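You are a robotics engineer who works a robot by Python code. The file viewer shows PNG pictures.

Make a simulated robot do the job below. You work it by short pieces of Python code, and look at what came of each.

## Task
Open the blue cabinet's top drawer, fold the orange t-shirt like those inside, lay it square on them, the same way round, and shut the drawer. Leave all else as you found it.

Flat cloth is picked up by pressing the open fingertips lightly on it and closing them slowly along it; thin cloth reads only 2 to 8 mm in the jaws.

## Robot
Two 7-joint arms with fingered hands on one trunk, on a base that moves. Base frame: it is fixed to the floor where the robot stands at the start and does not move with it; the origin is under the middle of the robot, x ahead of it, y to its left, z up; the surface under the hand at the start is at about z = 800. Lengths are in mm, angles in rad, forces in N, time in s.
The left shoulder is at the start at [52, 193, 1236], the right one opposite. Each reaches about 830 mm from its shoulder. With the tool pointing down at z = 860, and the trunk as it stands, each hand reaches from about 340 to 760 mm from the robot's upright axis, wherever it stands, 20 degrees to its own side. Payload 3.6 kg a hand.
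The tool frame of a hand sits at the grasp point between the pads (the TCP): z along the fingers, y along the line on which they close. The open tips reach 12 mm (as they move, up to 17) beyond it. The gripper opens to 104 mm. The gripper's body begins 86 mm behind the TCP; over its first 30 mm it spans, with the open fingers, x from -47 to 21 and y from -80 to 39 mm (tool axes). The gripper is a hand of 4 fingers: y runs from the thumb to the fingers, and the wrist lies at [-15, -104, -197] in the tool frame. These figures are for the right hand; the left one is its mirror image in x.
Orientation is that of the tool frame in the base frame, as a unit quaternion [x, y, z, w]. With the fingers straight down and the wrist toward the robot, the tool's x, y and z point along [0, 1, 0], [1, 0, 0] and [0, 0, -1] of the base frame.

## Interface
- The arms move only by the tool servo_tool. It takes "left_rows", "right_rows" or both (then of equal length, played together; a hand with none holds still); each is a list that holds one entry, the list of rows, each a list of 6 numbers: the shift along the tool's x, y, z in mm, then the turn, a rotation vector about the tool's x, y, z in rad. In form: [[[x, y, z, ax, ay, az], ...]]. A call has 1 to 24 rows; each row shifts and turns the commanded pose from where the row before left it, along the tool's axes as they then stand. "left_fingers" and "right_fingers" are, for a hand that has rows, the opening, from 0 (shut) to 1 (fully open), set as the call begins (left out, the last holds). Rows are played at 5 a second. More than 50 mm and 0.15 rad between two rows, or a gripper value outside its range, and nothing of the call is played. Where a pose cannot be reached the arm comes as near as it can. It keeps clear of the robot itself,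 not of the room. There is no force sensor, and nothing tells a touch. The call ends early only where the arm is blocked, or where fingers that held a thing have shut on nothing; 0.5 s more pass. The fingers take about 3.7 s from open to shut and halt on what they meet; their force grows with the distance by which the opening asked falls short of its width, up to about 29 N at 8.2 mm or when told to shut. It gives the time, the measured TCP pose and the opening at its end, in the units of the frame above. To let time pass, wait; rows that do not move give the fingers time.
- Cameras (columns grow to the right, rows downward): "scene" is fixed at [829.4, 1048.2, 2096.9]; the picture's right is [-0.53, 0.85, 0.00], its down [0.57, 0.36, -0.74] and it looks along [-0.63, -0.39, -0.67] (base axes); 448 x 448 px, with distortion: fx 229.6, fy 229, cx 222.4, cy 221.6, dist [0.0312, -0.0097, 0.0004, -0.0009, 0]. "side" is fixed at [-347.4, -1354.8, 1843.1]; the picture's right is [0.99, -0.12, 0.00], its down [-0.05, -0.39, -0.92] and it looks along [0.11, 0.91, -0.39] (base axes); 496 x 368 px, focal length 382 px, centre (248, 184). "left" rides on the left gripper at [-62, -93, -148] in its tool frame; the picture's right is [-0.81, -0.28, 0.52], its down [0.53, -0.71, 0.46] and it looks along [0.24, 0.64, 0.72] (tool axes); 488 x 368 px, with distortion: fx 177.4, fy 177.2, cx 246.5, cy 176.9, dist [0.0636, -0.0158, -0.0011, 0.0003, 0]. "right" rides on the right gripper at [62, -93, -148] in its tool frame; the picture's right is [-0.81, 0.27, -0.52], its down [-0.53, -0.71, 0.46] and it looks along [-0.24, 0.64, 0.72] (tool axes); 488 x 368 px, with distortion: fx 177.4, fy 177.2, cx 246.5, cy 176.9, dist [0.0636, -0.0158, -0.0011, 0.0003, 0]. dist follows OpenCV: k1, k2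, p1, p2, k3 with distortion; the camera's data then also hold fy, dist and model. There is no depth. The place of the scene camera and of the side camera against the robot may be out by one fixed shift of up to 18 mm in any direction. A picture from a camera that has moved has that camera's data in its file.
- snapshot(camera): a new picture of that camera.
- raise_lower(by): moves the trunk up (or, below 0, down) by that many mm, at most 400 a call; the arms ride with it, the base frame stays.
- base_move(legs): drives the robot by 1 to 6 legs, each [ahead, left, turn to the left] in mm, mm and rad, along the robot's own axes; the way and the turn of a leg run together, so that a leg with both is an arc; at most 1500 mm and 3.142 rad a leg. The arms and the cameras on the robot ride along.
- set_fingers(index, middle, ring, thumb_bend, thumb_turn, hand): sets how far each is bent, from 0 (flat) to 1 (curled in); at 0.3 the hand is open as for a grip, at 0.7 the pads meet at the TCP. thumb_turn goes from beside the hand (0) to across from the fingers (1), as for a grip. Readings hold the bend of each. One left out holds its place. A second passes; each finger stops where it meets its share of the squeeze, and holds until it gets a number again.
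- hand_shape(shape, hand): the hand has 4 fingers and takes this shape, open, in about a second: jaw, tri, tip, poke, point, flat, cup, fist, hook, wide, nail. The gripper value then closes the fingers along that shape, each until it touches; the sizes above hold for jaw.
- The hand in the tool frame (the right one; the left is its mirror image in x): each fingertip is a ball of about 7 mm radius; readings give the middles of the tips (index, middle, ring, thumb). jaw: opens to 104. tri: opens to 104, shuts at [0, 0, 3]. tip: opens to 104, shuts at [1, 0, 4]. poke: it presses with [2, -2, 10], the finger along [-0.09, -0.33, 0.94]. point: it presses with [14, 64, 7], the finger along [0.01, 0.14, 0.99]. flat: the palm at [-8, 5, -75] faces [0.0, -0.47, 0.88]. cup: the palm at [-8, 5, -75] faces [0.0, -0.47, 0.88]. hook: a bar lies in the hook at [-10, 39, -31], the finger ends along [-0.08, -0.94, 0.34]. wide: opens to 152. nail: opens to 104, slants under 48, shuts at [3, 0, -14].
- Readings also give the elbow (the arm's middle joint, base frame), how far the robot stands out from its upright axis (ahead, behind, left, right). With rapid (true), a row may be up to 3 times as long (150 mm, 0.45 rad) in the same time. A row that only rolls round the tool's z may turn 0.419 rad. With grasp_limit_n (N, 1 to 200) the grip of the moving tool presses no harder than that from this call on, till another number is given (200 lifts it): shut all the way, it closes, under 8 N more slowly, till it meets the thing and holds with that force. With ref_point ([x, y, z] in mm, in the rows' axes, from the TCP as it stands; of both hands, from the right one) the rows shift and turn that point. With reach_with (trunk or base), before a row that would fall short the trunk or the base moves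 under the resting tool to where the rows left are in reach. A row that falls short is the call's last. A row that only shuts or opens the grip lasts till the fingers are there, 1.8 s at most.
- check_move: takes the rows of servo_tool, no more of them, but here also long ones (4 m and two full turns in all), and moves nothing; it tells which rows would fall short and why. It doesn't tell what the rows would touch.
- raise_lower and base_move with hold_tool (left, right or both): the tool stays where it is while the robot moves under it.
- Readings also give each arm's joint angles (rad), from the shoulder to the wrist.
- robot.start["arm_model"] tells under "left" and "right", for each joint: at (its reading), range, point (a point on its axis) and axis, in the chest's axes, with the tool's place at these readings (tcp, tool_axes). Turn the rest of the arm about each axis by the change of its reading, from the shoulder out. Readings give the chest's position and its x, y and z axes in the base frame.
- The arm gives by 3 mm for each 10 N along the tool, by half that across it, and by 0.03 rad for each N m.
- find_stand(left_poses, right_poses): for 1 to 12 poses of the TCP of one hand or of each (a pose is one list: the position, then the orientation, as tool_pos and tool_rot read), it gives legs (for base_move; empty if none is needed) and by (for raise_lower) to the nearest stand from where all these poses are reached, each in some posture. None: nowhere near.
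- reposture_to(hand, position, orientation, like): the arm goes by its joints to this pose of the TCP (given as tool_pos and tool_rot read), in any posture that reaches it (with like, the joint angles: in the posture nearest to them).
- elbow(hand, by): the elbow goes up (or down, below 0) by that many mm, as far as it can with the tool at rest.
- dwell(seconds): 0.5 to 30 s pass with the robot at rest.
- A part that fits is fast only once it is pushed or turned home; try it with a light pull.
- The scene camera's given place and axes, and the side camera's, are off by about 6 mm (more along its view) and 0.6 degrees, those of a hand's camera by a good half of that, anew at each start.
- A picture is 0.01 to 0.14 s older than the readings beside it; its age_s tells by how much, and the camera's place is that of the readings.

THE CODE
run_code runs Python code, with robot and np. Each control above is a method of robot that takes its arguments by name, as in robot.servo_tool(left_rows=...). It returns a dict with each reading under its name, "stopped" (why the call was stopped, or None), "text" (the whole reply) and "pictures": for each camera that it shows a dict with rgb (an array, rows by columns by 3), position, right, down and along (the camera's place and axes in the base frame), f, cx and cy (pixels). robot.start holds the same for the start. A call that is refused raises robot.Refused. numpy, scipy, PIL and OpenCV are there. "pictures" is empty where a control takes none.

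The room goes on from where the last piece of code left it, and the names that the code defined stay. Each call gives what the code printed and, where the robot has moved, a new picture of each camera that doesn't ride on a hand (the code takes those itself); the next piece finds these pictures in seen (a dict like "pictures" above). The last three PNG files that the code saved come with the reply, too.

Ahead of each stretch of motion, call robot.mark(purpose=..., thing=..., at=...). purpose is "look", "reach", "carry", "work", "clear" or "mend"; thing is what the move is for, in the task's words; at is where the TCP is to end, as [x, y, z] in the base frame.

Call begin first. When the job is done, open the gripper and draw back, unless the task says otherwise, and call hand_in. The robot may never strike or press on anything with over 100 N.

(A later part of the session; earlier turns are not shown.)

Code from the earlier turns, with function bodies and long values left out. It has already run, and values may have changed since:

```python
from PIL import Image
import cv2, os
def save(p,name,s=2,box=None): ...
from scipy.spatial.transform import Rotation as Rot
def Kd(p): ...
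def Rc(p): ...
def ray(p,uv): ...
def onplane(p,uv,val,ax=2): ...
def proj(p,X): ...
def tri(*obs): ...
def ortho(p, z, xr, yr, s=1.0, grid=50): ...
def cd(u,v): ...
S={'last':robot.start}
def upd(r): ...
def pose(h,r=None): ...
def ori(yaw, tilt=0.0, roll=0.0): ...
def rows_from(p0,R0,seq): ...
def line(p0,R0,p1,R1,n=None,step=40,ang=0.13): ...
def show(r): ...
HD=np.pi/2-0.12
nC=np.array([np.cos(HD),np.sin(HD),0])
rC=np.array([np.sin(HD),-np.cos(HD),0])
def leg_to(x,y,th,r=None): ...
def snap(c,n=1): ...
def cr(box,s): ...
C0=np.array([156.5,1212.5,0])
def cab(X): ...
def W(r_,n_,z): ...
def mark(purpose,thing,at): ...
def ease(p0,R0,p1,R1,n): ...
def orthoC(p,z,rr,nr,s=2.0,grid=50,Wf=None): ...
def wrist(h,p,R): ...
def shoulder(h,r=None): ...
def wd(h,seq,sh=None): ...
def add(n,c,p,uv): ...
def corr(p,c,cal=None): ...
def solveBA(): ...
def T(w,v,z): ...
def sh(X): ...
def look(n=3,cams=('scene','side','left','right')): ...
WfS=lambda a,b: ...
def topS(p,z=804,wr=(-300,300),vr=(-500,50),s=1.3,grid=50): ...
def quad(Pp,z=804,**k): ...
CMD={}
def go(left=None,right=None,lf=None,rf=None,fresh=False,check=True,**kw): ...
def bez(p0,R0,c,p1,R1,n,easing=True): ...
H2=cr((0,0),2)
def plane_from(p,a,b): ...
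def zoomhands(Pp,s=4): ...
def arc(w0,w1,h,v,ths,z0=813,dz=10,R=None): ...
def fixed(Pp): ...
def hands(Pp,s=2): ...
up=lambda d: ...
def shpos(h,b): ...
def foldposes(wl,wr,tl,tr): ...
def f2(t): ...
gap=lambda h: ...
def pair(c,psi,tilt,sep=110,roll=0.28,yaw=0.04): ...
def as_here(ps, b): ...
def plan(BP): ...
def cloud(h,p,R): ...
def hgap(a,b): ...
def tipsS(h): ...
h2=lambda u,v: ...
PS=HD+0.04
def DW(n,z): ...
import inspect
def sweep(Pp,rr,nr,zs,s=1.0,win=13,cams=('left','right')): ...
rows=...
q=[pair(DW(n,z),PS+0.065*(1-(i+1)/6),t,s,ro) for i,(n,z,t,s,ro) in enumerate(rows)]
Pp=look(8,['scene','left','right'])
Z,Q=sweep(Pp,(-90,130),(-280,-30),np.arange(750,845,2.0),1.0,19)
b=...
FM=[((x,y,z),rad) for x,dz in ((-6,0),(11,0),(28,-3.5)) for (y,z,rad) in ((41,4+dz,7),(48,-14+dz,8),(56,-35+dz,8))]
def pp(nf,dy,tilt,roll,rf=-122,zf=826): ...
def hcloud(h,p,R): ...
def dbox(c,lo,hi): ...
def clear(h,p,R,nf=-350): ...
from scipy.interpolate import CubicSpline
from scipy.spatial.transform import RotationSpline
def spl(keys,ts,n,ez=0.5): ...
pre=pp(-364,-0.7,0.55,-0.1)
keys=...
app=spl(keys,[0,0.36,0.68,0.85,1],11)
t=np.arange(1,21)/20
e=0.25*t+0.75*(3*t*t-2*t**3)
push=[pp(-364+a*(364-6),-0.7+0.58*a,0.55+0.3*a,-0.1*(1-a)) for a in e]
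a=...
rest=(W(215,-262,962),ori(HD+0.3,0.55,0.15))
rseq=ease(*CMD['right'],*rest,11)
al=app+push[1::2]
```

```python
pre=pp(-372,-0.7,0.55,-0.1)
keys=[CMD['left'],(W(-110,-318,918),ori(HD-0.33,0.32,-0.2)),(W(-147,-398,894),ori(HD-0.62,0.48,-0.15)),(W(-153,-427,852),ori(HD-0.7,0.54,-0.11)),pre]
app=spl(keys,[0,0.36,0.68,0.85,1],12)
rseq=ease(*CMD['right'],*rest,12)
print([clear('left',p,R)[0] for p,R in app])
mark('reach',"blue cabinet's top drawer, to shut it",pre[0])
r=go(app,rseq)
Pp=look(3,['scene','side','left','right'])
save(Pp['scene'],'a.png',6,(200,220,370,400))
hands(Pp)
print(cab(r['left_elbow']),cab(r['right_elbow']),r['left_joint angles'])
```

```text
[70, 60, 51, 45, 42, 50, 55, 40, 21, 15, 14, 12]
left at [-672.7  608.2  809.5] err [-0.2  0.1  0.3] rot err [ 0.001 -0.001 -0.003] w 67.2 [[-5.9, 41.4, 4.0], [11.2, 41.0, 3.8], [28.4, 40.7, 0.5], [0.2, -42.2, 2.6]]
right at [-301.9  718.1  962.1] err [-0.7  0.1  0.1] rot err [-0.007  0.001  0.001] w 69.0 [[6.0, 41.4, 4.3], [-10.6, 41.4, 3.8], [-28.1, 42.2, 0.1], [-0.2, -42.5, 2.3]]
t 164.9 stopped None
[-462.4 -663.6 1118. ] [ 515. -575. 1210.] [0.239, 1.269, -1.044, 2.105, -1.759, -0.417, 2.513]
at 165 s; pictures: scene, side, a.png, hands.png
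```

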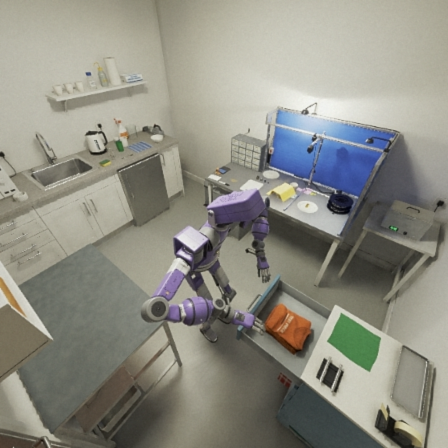

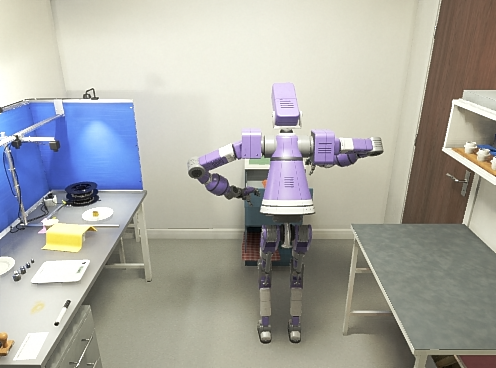

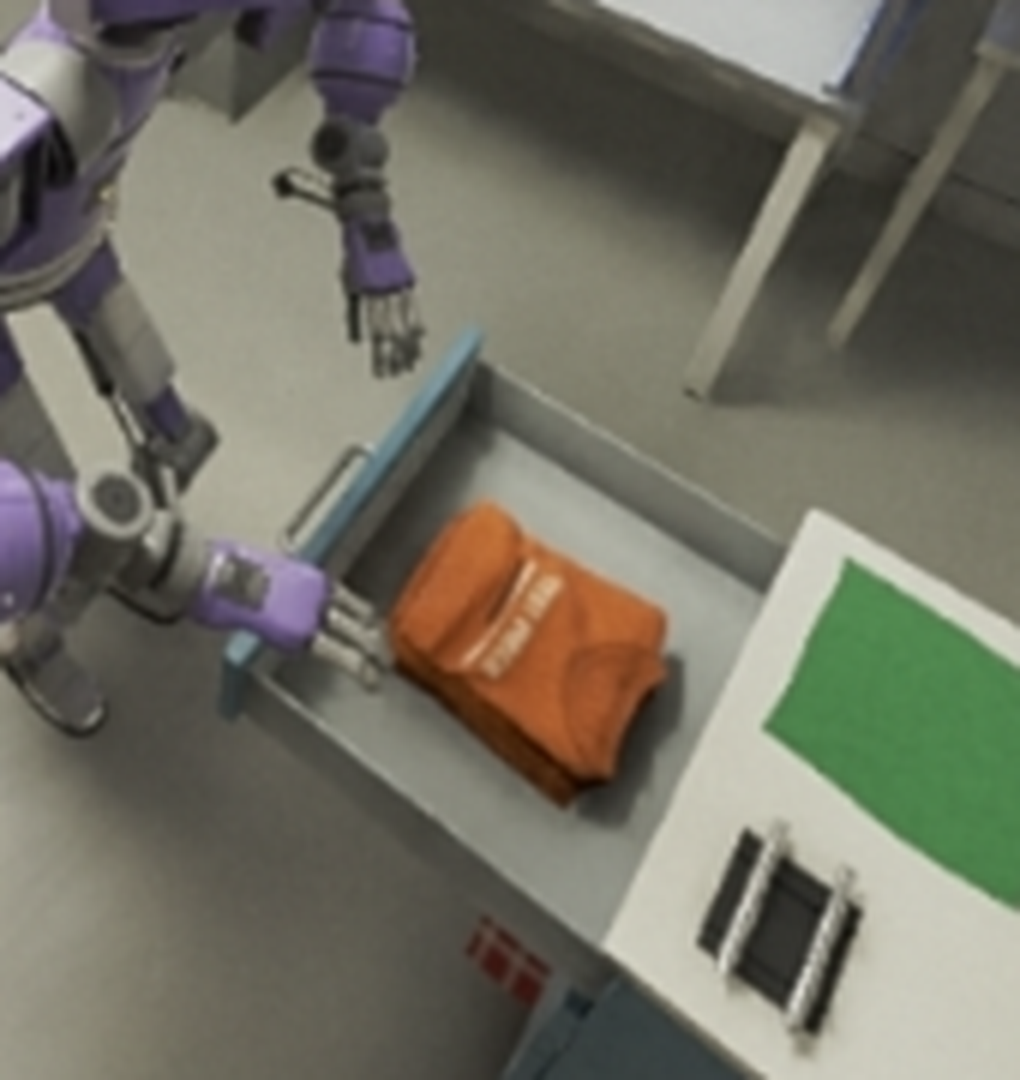

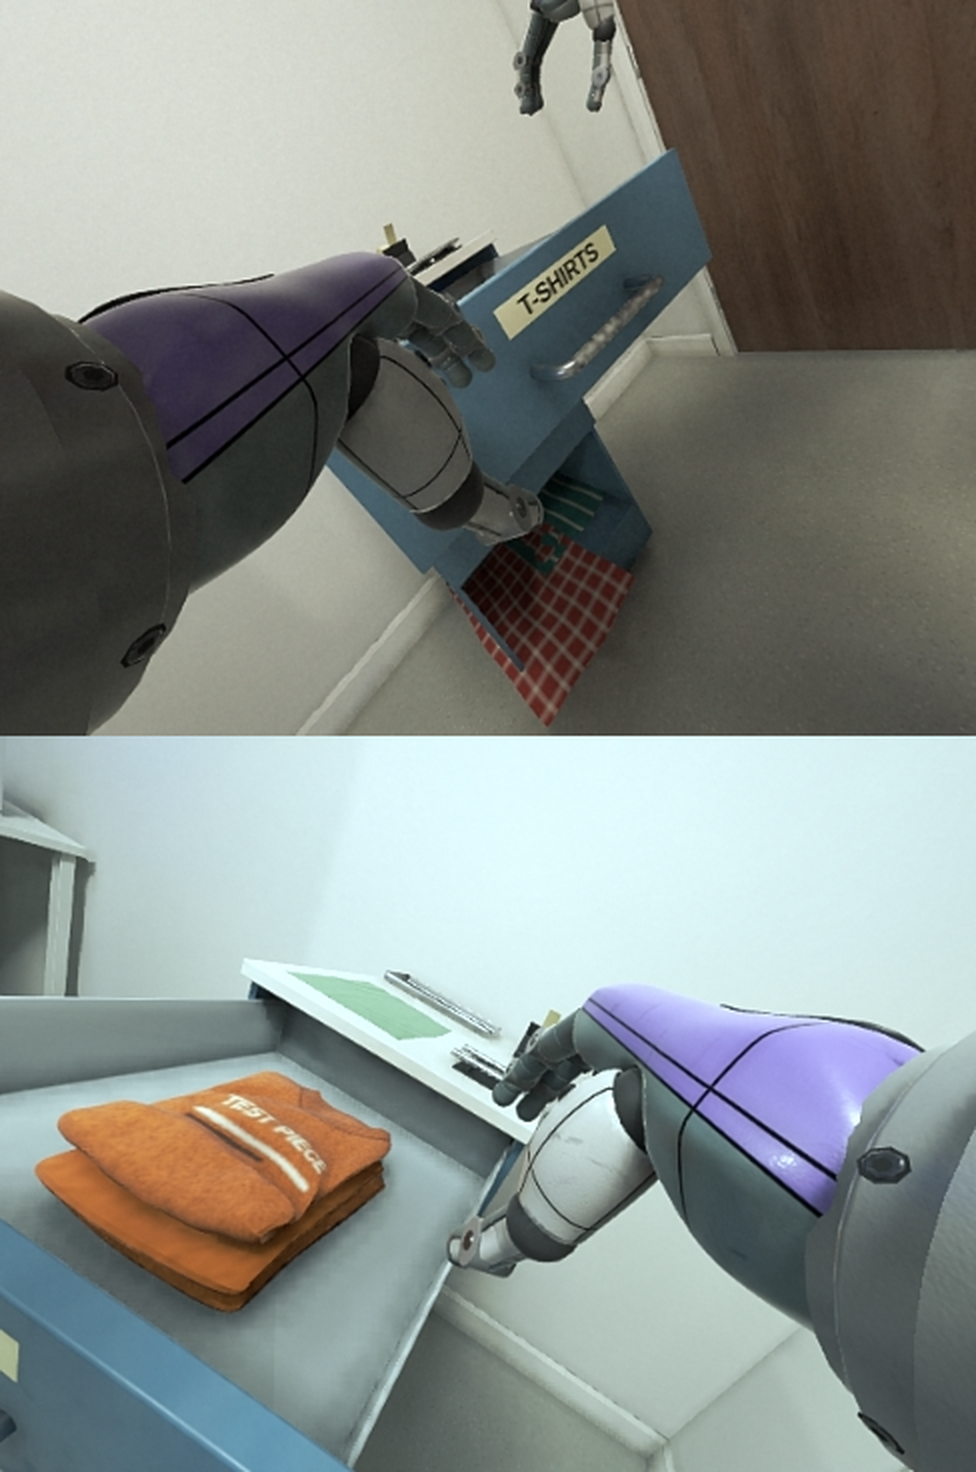

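```python
Pp=look(8,['scene','right'])
save(Pp['right'],'z.png',8,(10,155,205,295))
save(Pp['scene'],'a.png',18,(258,298,318,360))
print(cab(Pp['right']['position']))
```

```text
[ 210.8 -419.9 1047.1]
at 165 s; pictures: z.png, a.png
```

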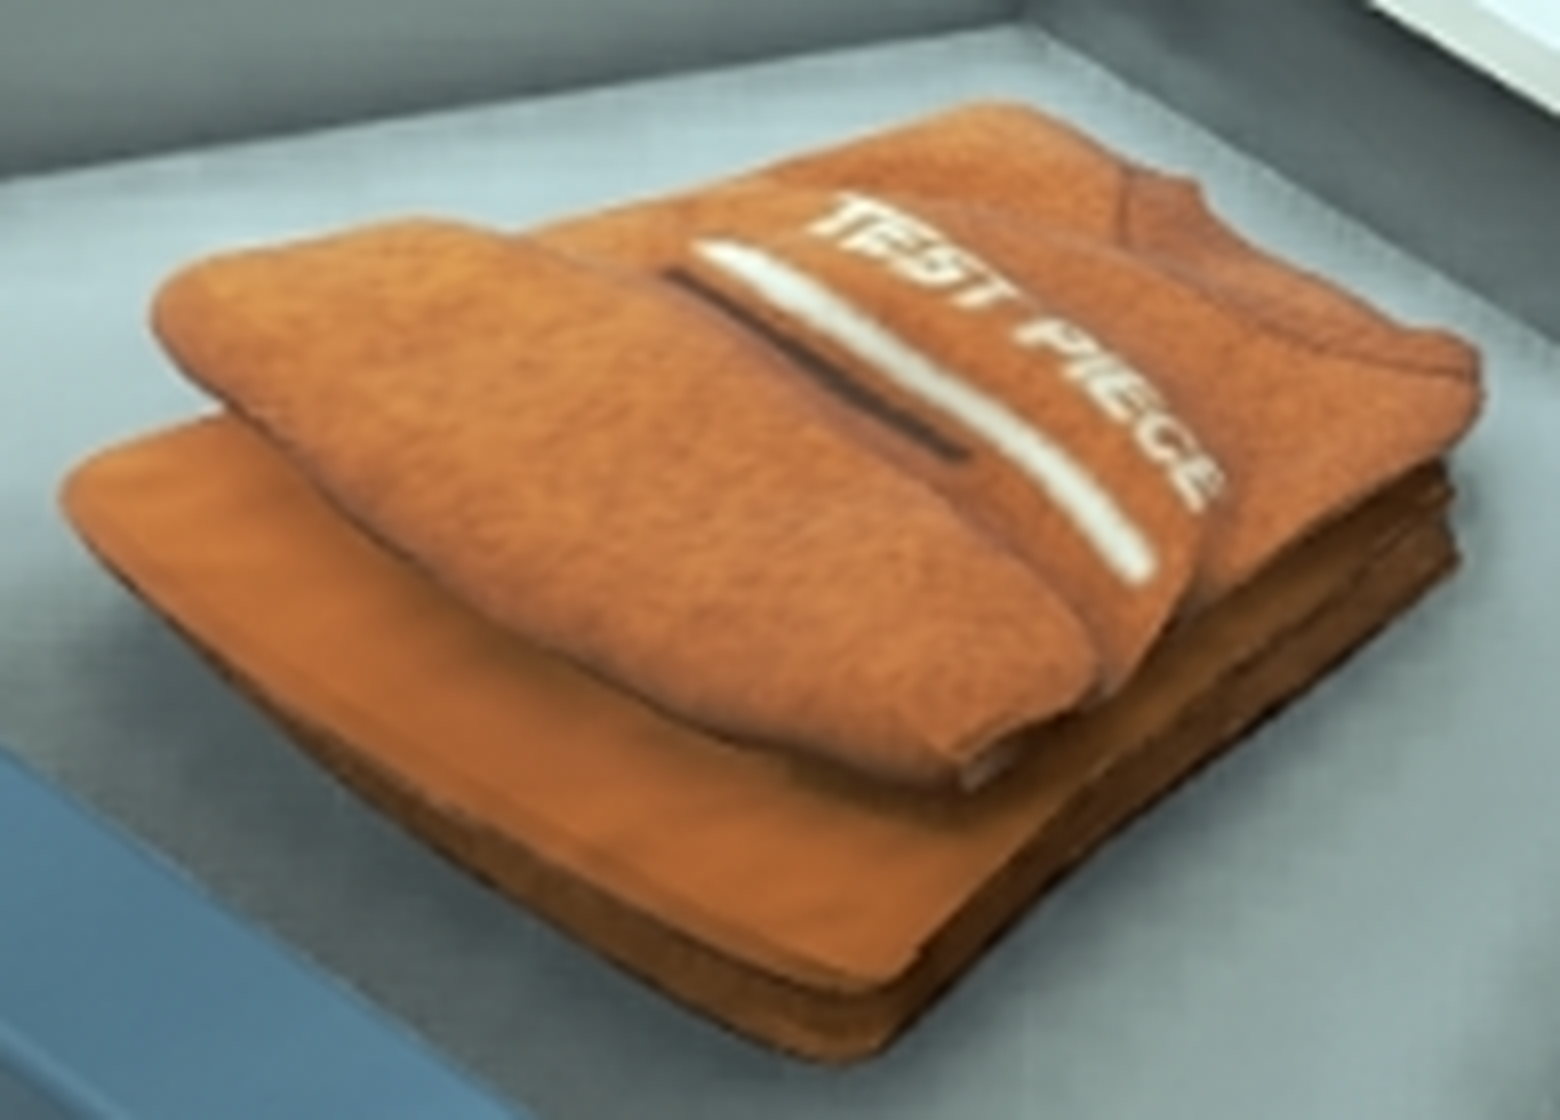

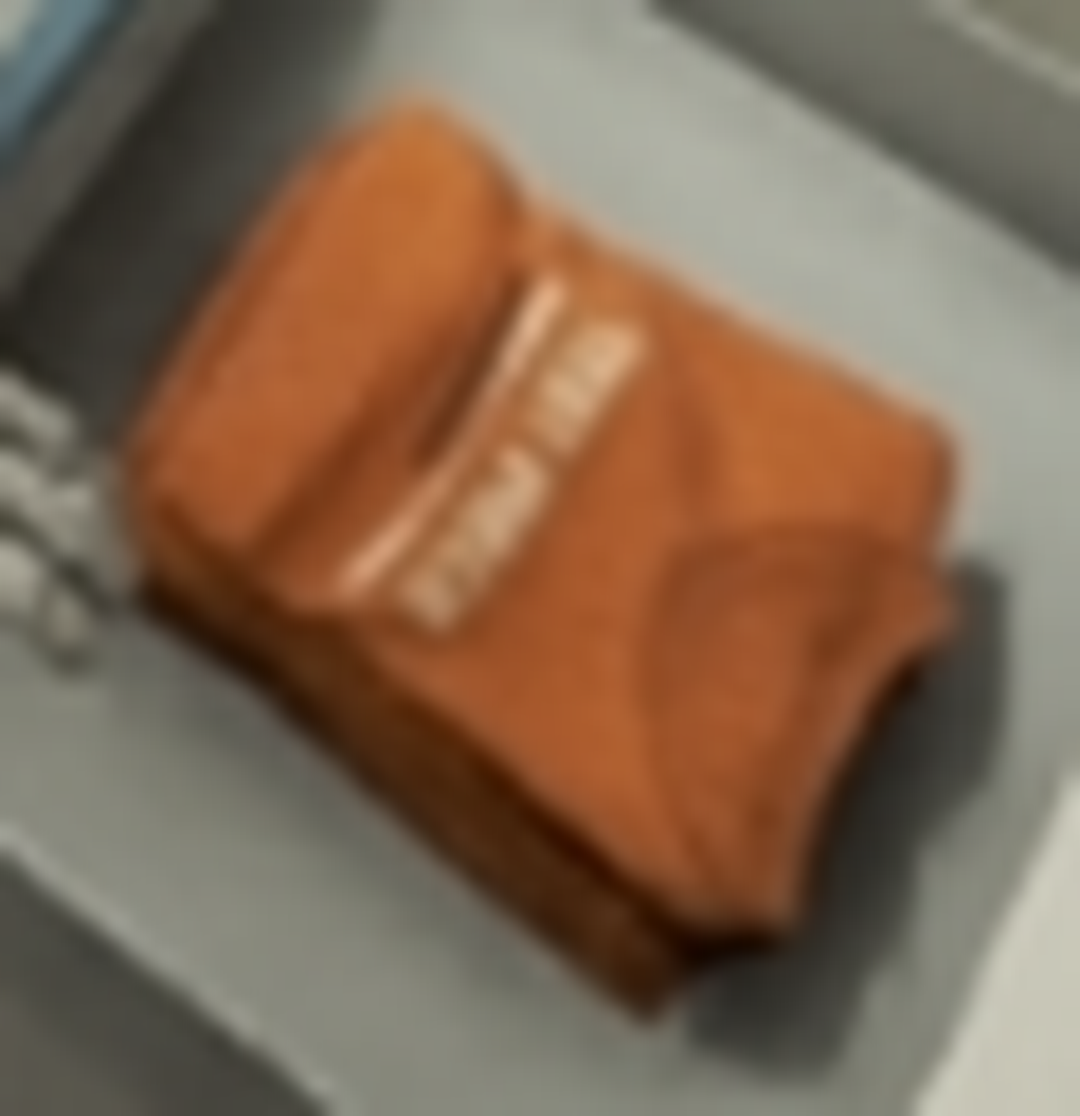

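```python
t=np.arange(1,25)/24; e=0.12*t+0.88*(3*t*t-2*t**3)
push=[pp(-372+a*372,-0.7+0.62*a,0.55+0.3*a,-0.1*(1-a)) for a in e]
print(np.round(-372+e*372))
print(robot.check_move(left_rows=[rows_from(*CMD['left'],push)])['text'])
mark('work',"blue cabinet's top drawer, pushed shut",push[-1][0])
r=go(push,None)
p,R=pose('left'); print(cab(p),cab(push[-1][0]),[round(float(cab(p+R.apply(x))[1]+7),1) for x in r['left_fingertips']])
Pp=look(4,['scene','side','left','right'])
save(Pp['scene'],'a.png',6,(220,250,400,430))
hands(Pp)
```

```text
[-368. -362. -352. -340. -326. -310. -292. -272. -252. -230. -208. -186.
 -164. -142. -120. -100.  -80.  -62.  -46.  -32.  -20.  -10.   -4.    0.]
every row is in reach
left fingertips at the last pose, as now bent (base frame): [[50.0, 1217.0, 826.0], [34.0, 1220.0, 826.0], [16.0, 1221.0, 829.0], [33.0, 1164.0, 765.0]]
left at [-594.5  988.4  798.6] err [-1.2  0.4  0.8] rot err [ 0.002  0.001 -0.002] w 66.8 [[-6.1, 39.7, 3.7], [11.1, 39.9, 3.6], [28.3, 41.9, 0.2], [0.2, -42.2, 2.6]]
t 170.1 stopped None
[-114.7  -37.6  798.6] [-113.4  -37.8  797.8] [-2.3, -0.8, -0.6, -56.3]
at 170 s; pictures: scene, side, a.png, hands.png
```

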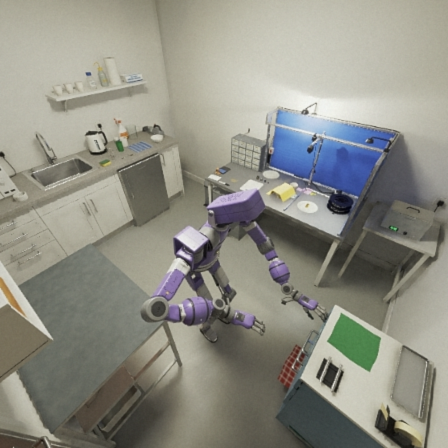

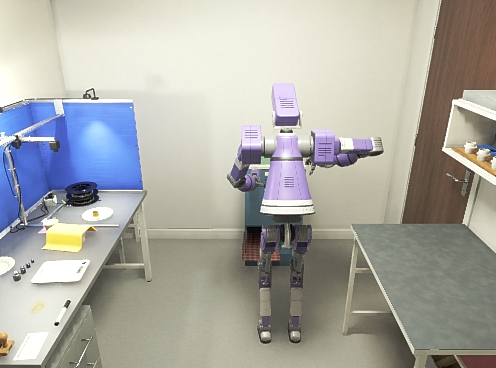

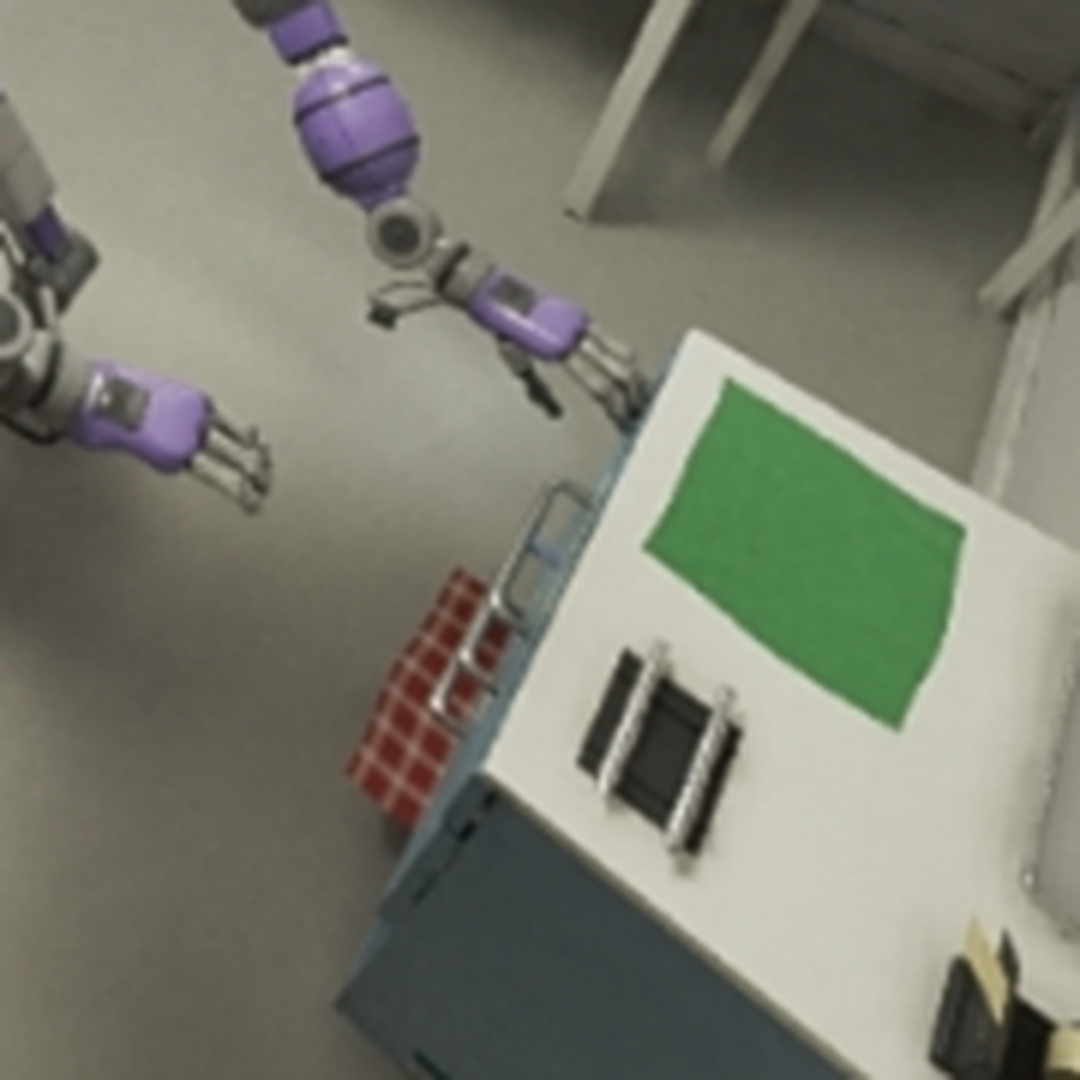

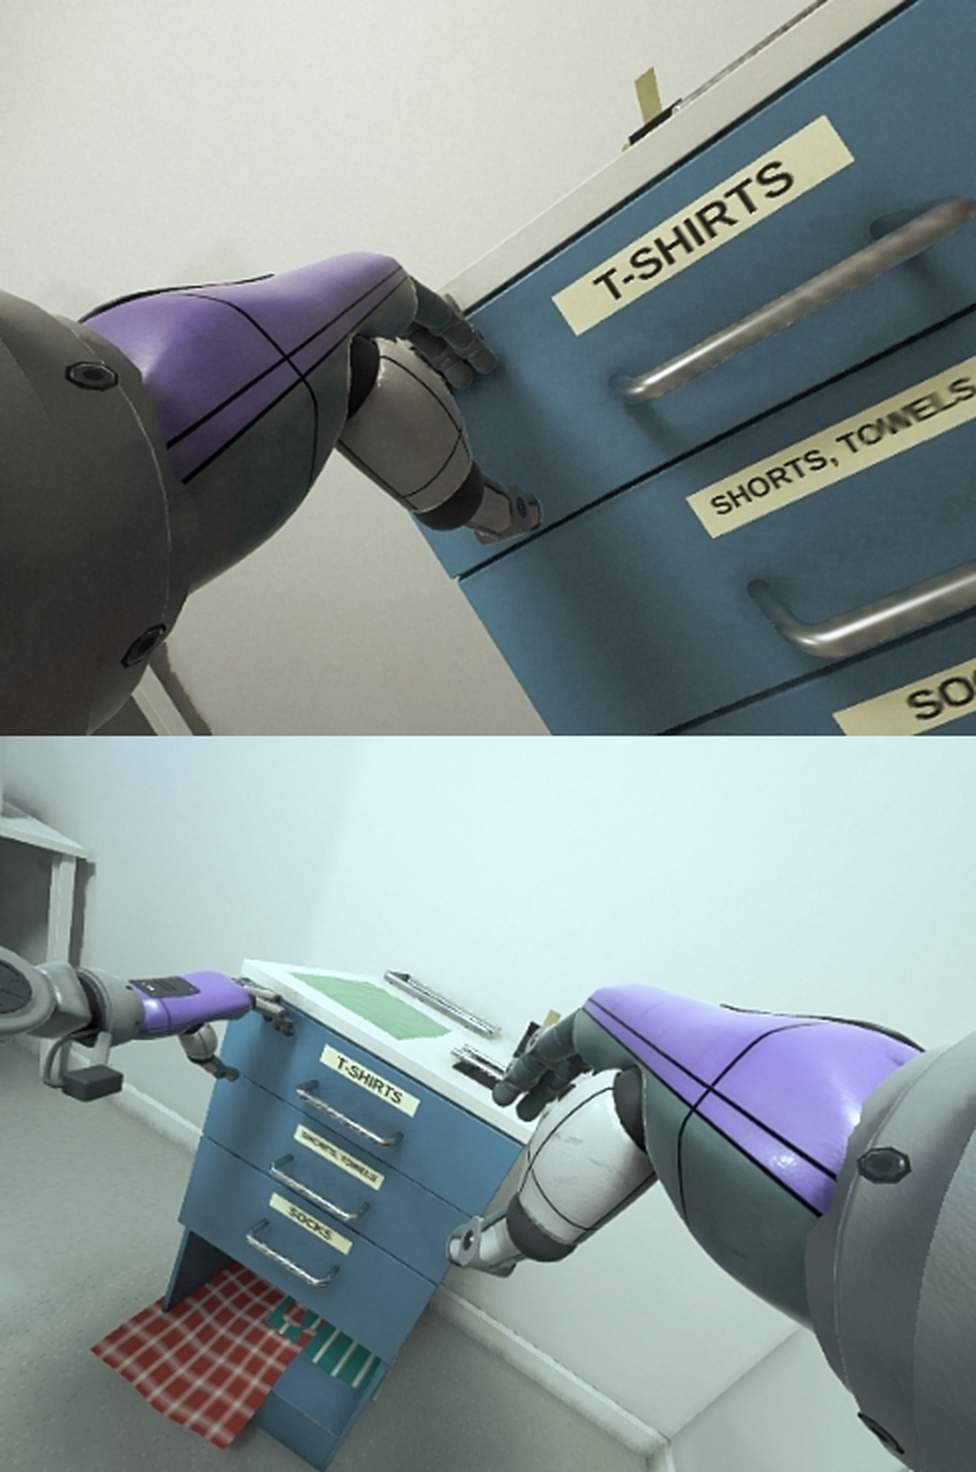

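```python
Pp=look(8,['left','right'])
save(Pp['left'],'z.png',12,(195,245,285,335))
def front(p,n,rr,zr,s):
    zs=np.arange(zr[1],zr[0],-1/s); rs=np.arange(rr[0],rr[1],1/s)
    ZZ,RR=np.meshgrid(zs,rs,indexing='ij')
    X=C0[None]+RR.ravel()[:,None]*rC+n*nC[None]; X[:,2]=ZZ.ravel()
    uv=proj(p,X).astype(np.float32)
    return cv2.remap(np.ascontiguousarray(p['rgb']).astype(np.uint8),uv[:,0].reshape(ZZ.shape),uv[:,1].reshape(ZZ.shape),cv2.INTER_CUBIC)
a=front(Pp['left'],0,(-240,140),(560,900),2.2); b=front(Pp['right'],0,(-240,140),(560,900),2.2)
save(np.concatenate([a,b],1),'f.png',1)
print(cab(Pp['left']['position']))
for nm,im in (('L',a),('R',b)):
    g=im.astype(float); ratio=g[...,2]/(g[...,0]+1)
    out=[]
    for z in (745,740,735,730,720,715,710,700,690,680,650,620):
        row=ratio[int((900-z)*2.2)][:220]; lo=np.median(row[:30]); hi=np.median(row[110:150]); i=np.argmax(row>(lo+hi)/2); out.append((z,round(-240+i/2.2,1)))
    print(nm,out)
```

```text
[ -66.4 -210.6  825.5]
L [(745, np.float64(-203.2)), (740, np.float64(-203.6)), (735, np.float64(-203.2)), (730, np.float64(-203.2)), (720, np.float64(-200.0)), (715, np.float64(-200.9)), (710, np.float64(-200.9)), (700, np.float64(-200.9)), (690, np.float64(-201.4)), (680, np.float64(-201.4)), (650, np.float64(-201.4)), (620, np.float64(-220.9))]
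R [(745, np.float64(-202.7)), (740, np.float64(-202.3)), (735, np.float64(-202.3)), (730, np.float64(-204.1)), (720, np.float64(-217.7)), (715, np.float64(-224.1)), (710, np.float64(-228.2)), (700, np.float64(-199.5)), (690, np.float64(-198.6)), (680, np.float64(-199.1)), (650, np.float64(-199.1)), (620, np.float64(-199.1))]
at 170 s; pictures: z.png, f.png
```

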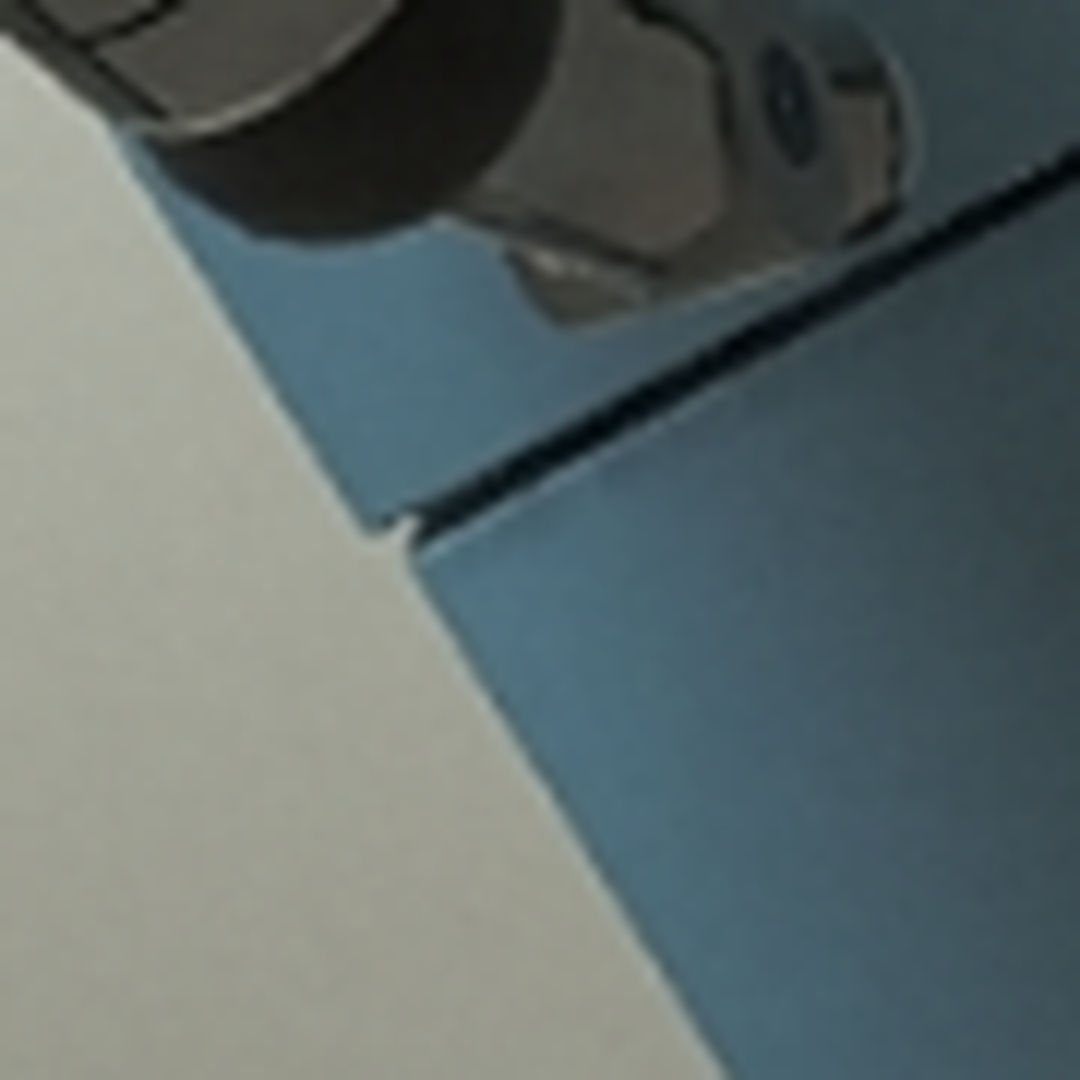

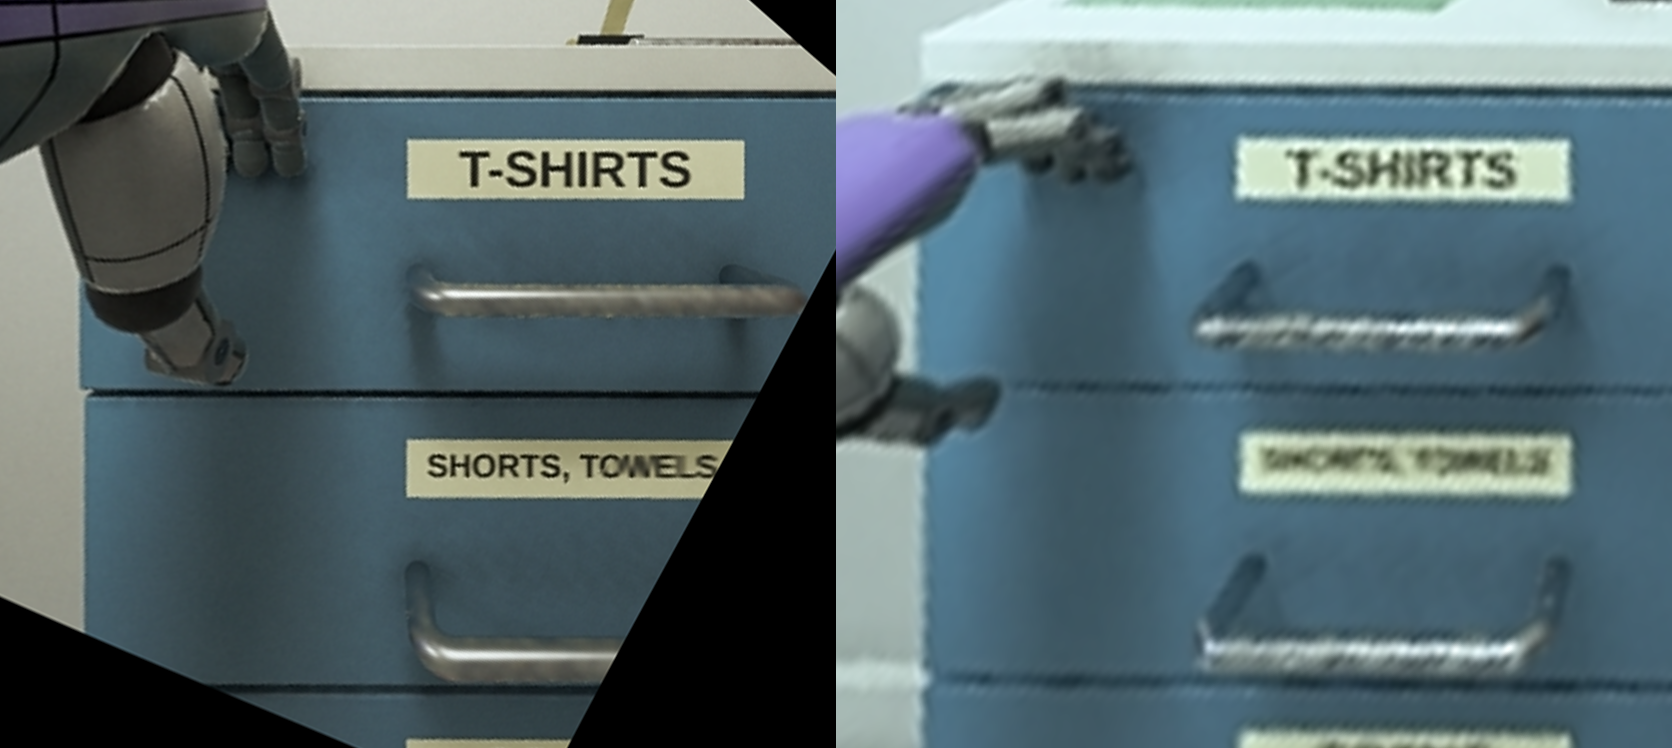

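```python
seq=[pp(n,-0.08,0.85,0) for n in (2.5,4.5,5.8)]
mark('work',"blue cabinet's top drawer, pushed home",seq[-1][0])
r=go(seq,None)
p,R=pose('left'); print(cab(p),cab(seq[-1][0]),[round(float(cab(p+R.apply(x))[1]+7),1) for x in r['left_fingertips']])
def flush(Pp):
    a=front(Pp['left'],0,(-240,140),(560,900),2.2); b=front(Pp['right'],0,(-240,140),(560,900),2.2)
    save(np.concatenate([a,b],1),'f.png',1)
    for nm,im in (('L',a),('R',b)):
        g=im.astype(float); ratio=g[...,2]/(g[...,0]+1); out=[]
        for z in (755,750,745,740,735,730,715,710,700,690,680,650):
            row=ratio[int((900-z)*2.2)][:220]; lo=np.median(row[:30]); hi=np.median(row[110:150]); i=np.argmax(row>(lo+hi)/2); out.append((z,round(float(-240+i/2.2),1)))
        print(nm,out)
Pp=look(6,['left','right']); flush(Pp)
save(Pp['left'],'z.png',10,(195,245,285,335))
```

```text
left at [-594.1  992.4  799. ] err [-1.6 -1.4  1.2] rot err [ 0.003 -0.001 -0.003] w 66.5 [[-6.1, 39.7, 3.7], [11.1, 39.9, 3.6], [26.7, 42.0, 0.7], [0.2, -42.2, 2.6]]
t 171.2 stopped None
[-114.9  -33.6  799. ] [-113.4  -32.   797.8] [1.7, 3.2, 3.6, -52.3]
L [(755, -240.0), (750, -201.4), (745, -200.9), (740, -200.9), (735, -201.4), (730, -200.9), (715, -200.9), (710, -200.9), (700, -200.9), (690, -201.4), (680, -200.9), (650, -201.4)]
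R [(755, -198.6), (750, -199.1), (745, -199.1), (740, -199.1), (735, -199.5), (730, -208.2), (715, -219.5), (710, -190.5), (700, -197.3), (690, -198.6), (680, -199.5), (650, -199.1)]
at 171 s; pictures: scene, side, f.png, z.png
```

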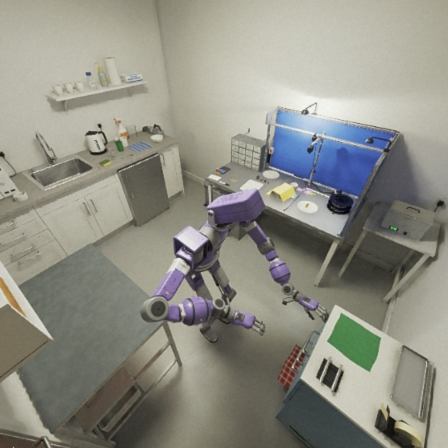

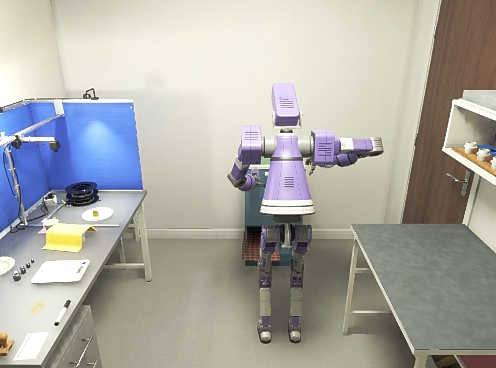

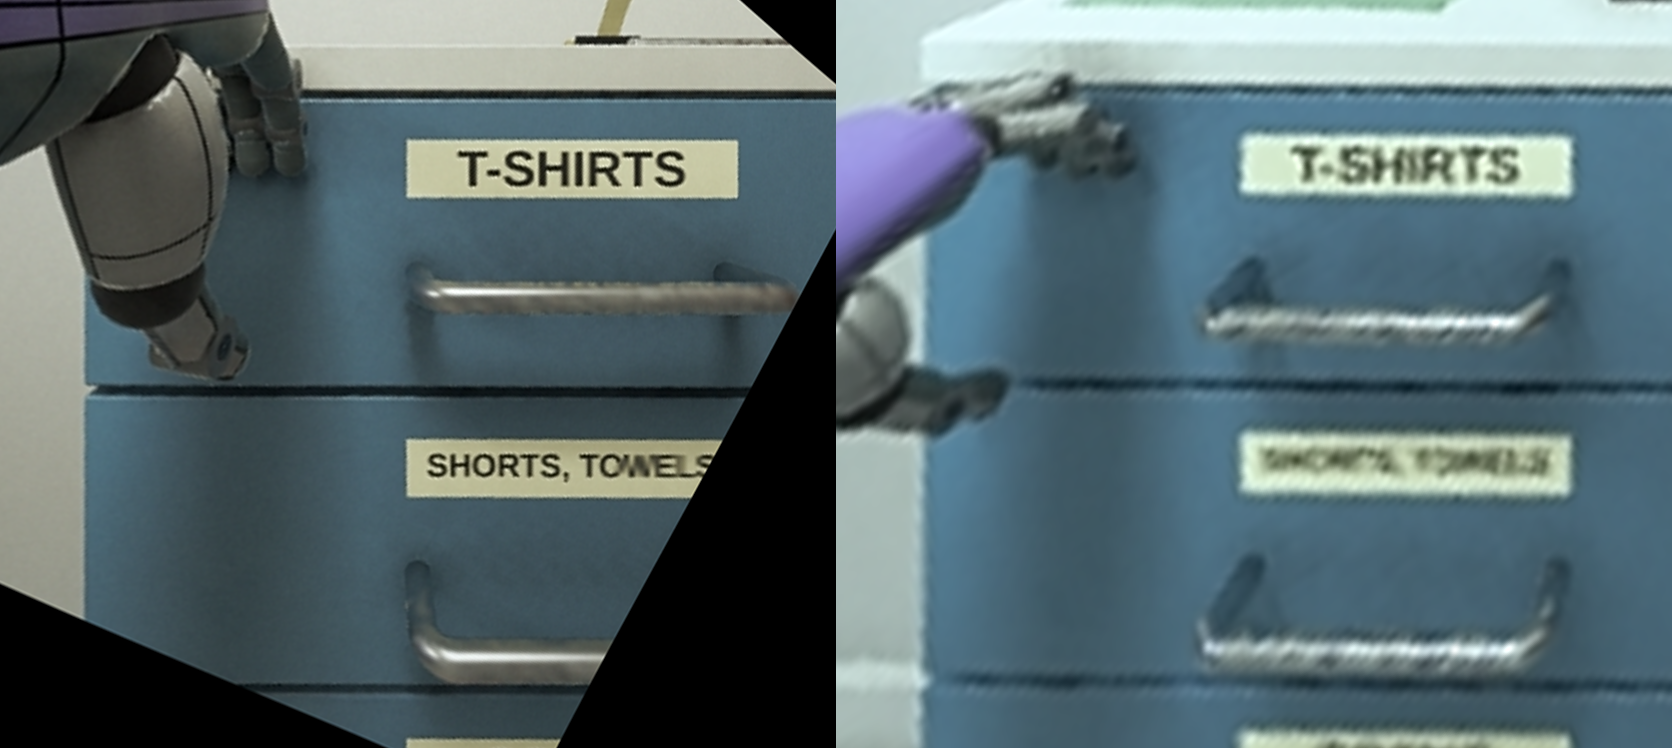

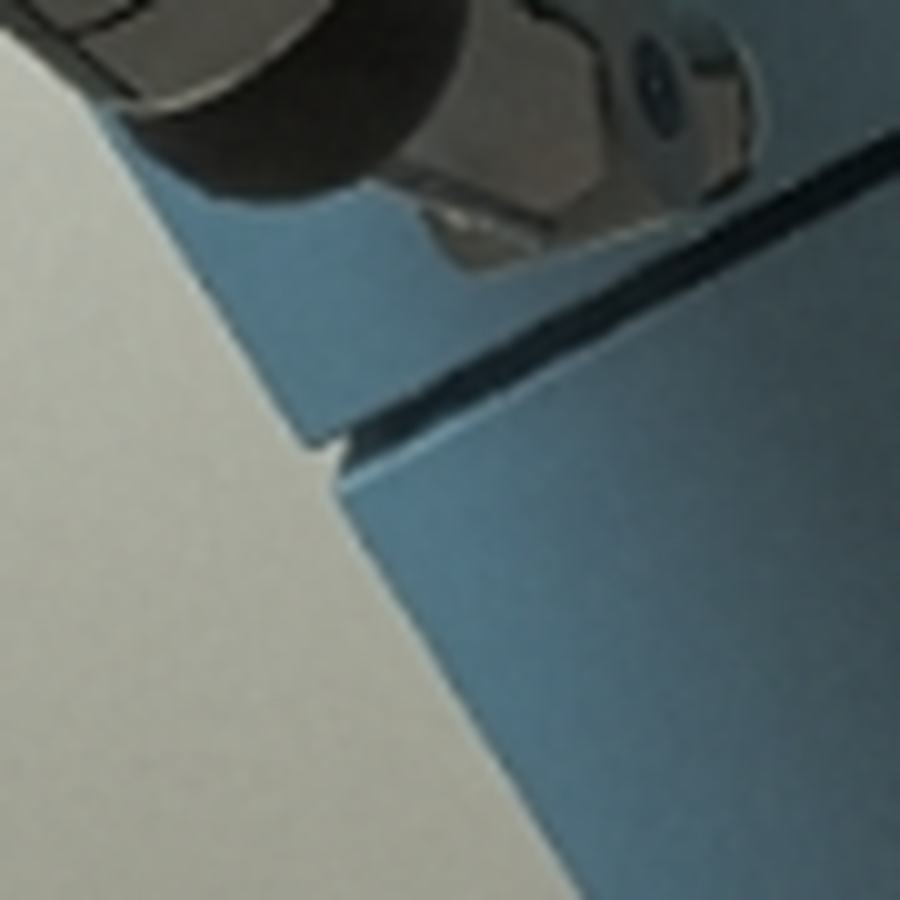

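```python
p0,R0=CMD['left']
end=(W(-160,-250,850),ori(HD-0.2,0.65,-0.1))
seq=bez(p0,R0,p0-nC*120,*end,8)
mark('clear',"blue cabinet's top drawer",end[0])
r=go(seq,None)
Pp=look(6,['scene','side','left','right']); flush(Pp)
s0=robot.start['pictures']
save(np.concatenate([s0['scene']['rgb'],Pp['scene']['rgb']],1),'cmp.png',2)
save(np.concatenate([s0['side']['rgb'],Pp['side']['rgb']],1),'cmp2.png',2)
```

```text
left at [-671.2  785.2  850.4] err [-0.8  0.2  0.4] rot err [-0.002  0.002 -0.002] w 67.5 [[-5.9, 40.9, 3.8], [10.6, 40.7, 3.5], [26.7, 42.0, 0.7], [0.2, -42.2, 2.6]]
t 173.3 stopped None
L [(755, -202.3), (750, -202.3), (745, -201.8), (740, -201.8), (735, -201.8), (730, -202.3), (715, -202.3), (710, -202.3), (700, -202.3), (690, -202.3), (680, -201.8), (650, -203.2)]
R [(755, -198.2), (750, -198.6), (745, -198.2), (740, -198.6), (735, -198.2), (730, -196.8), (715, -198.2), (710, -198.6), (700, -198.2), (690, -198.2), (680, -198.6), (650, -198.6)]
at 173 s; pictures: scene, side, f.png, cmp.png, cmp2.png
```

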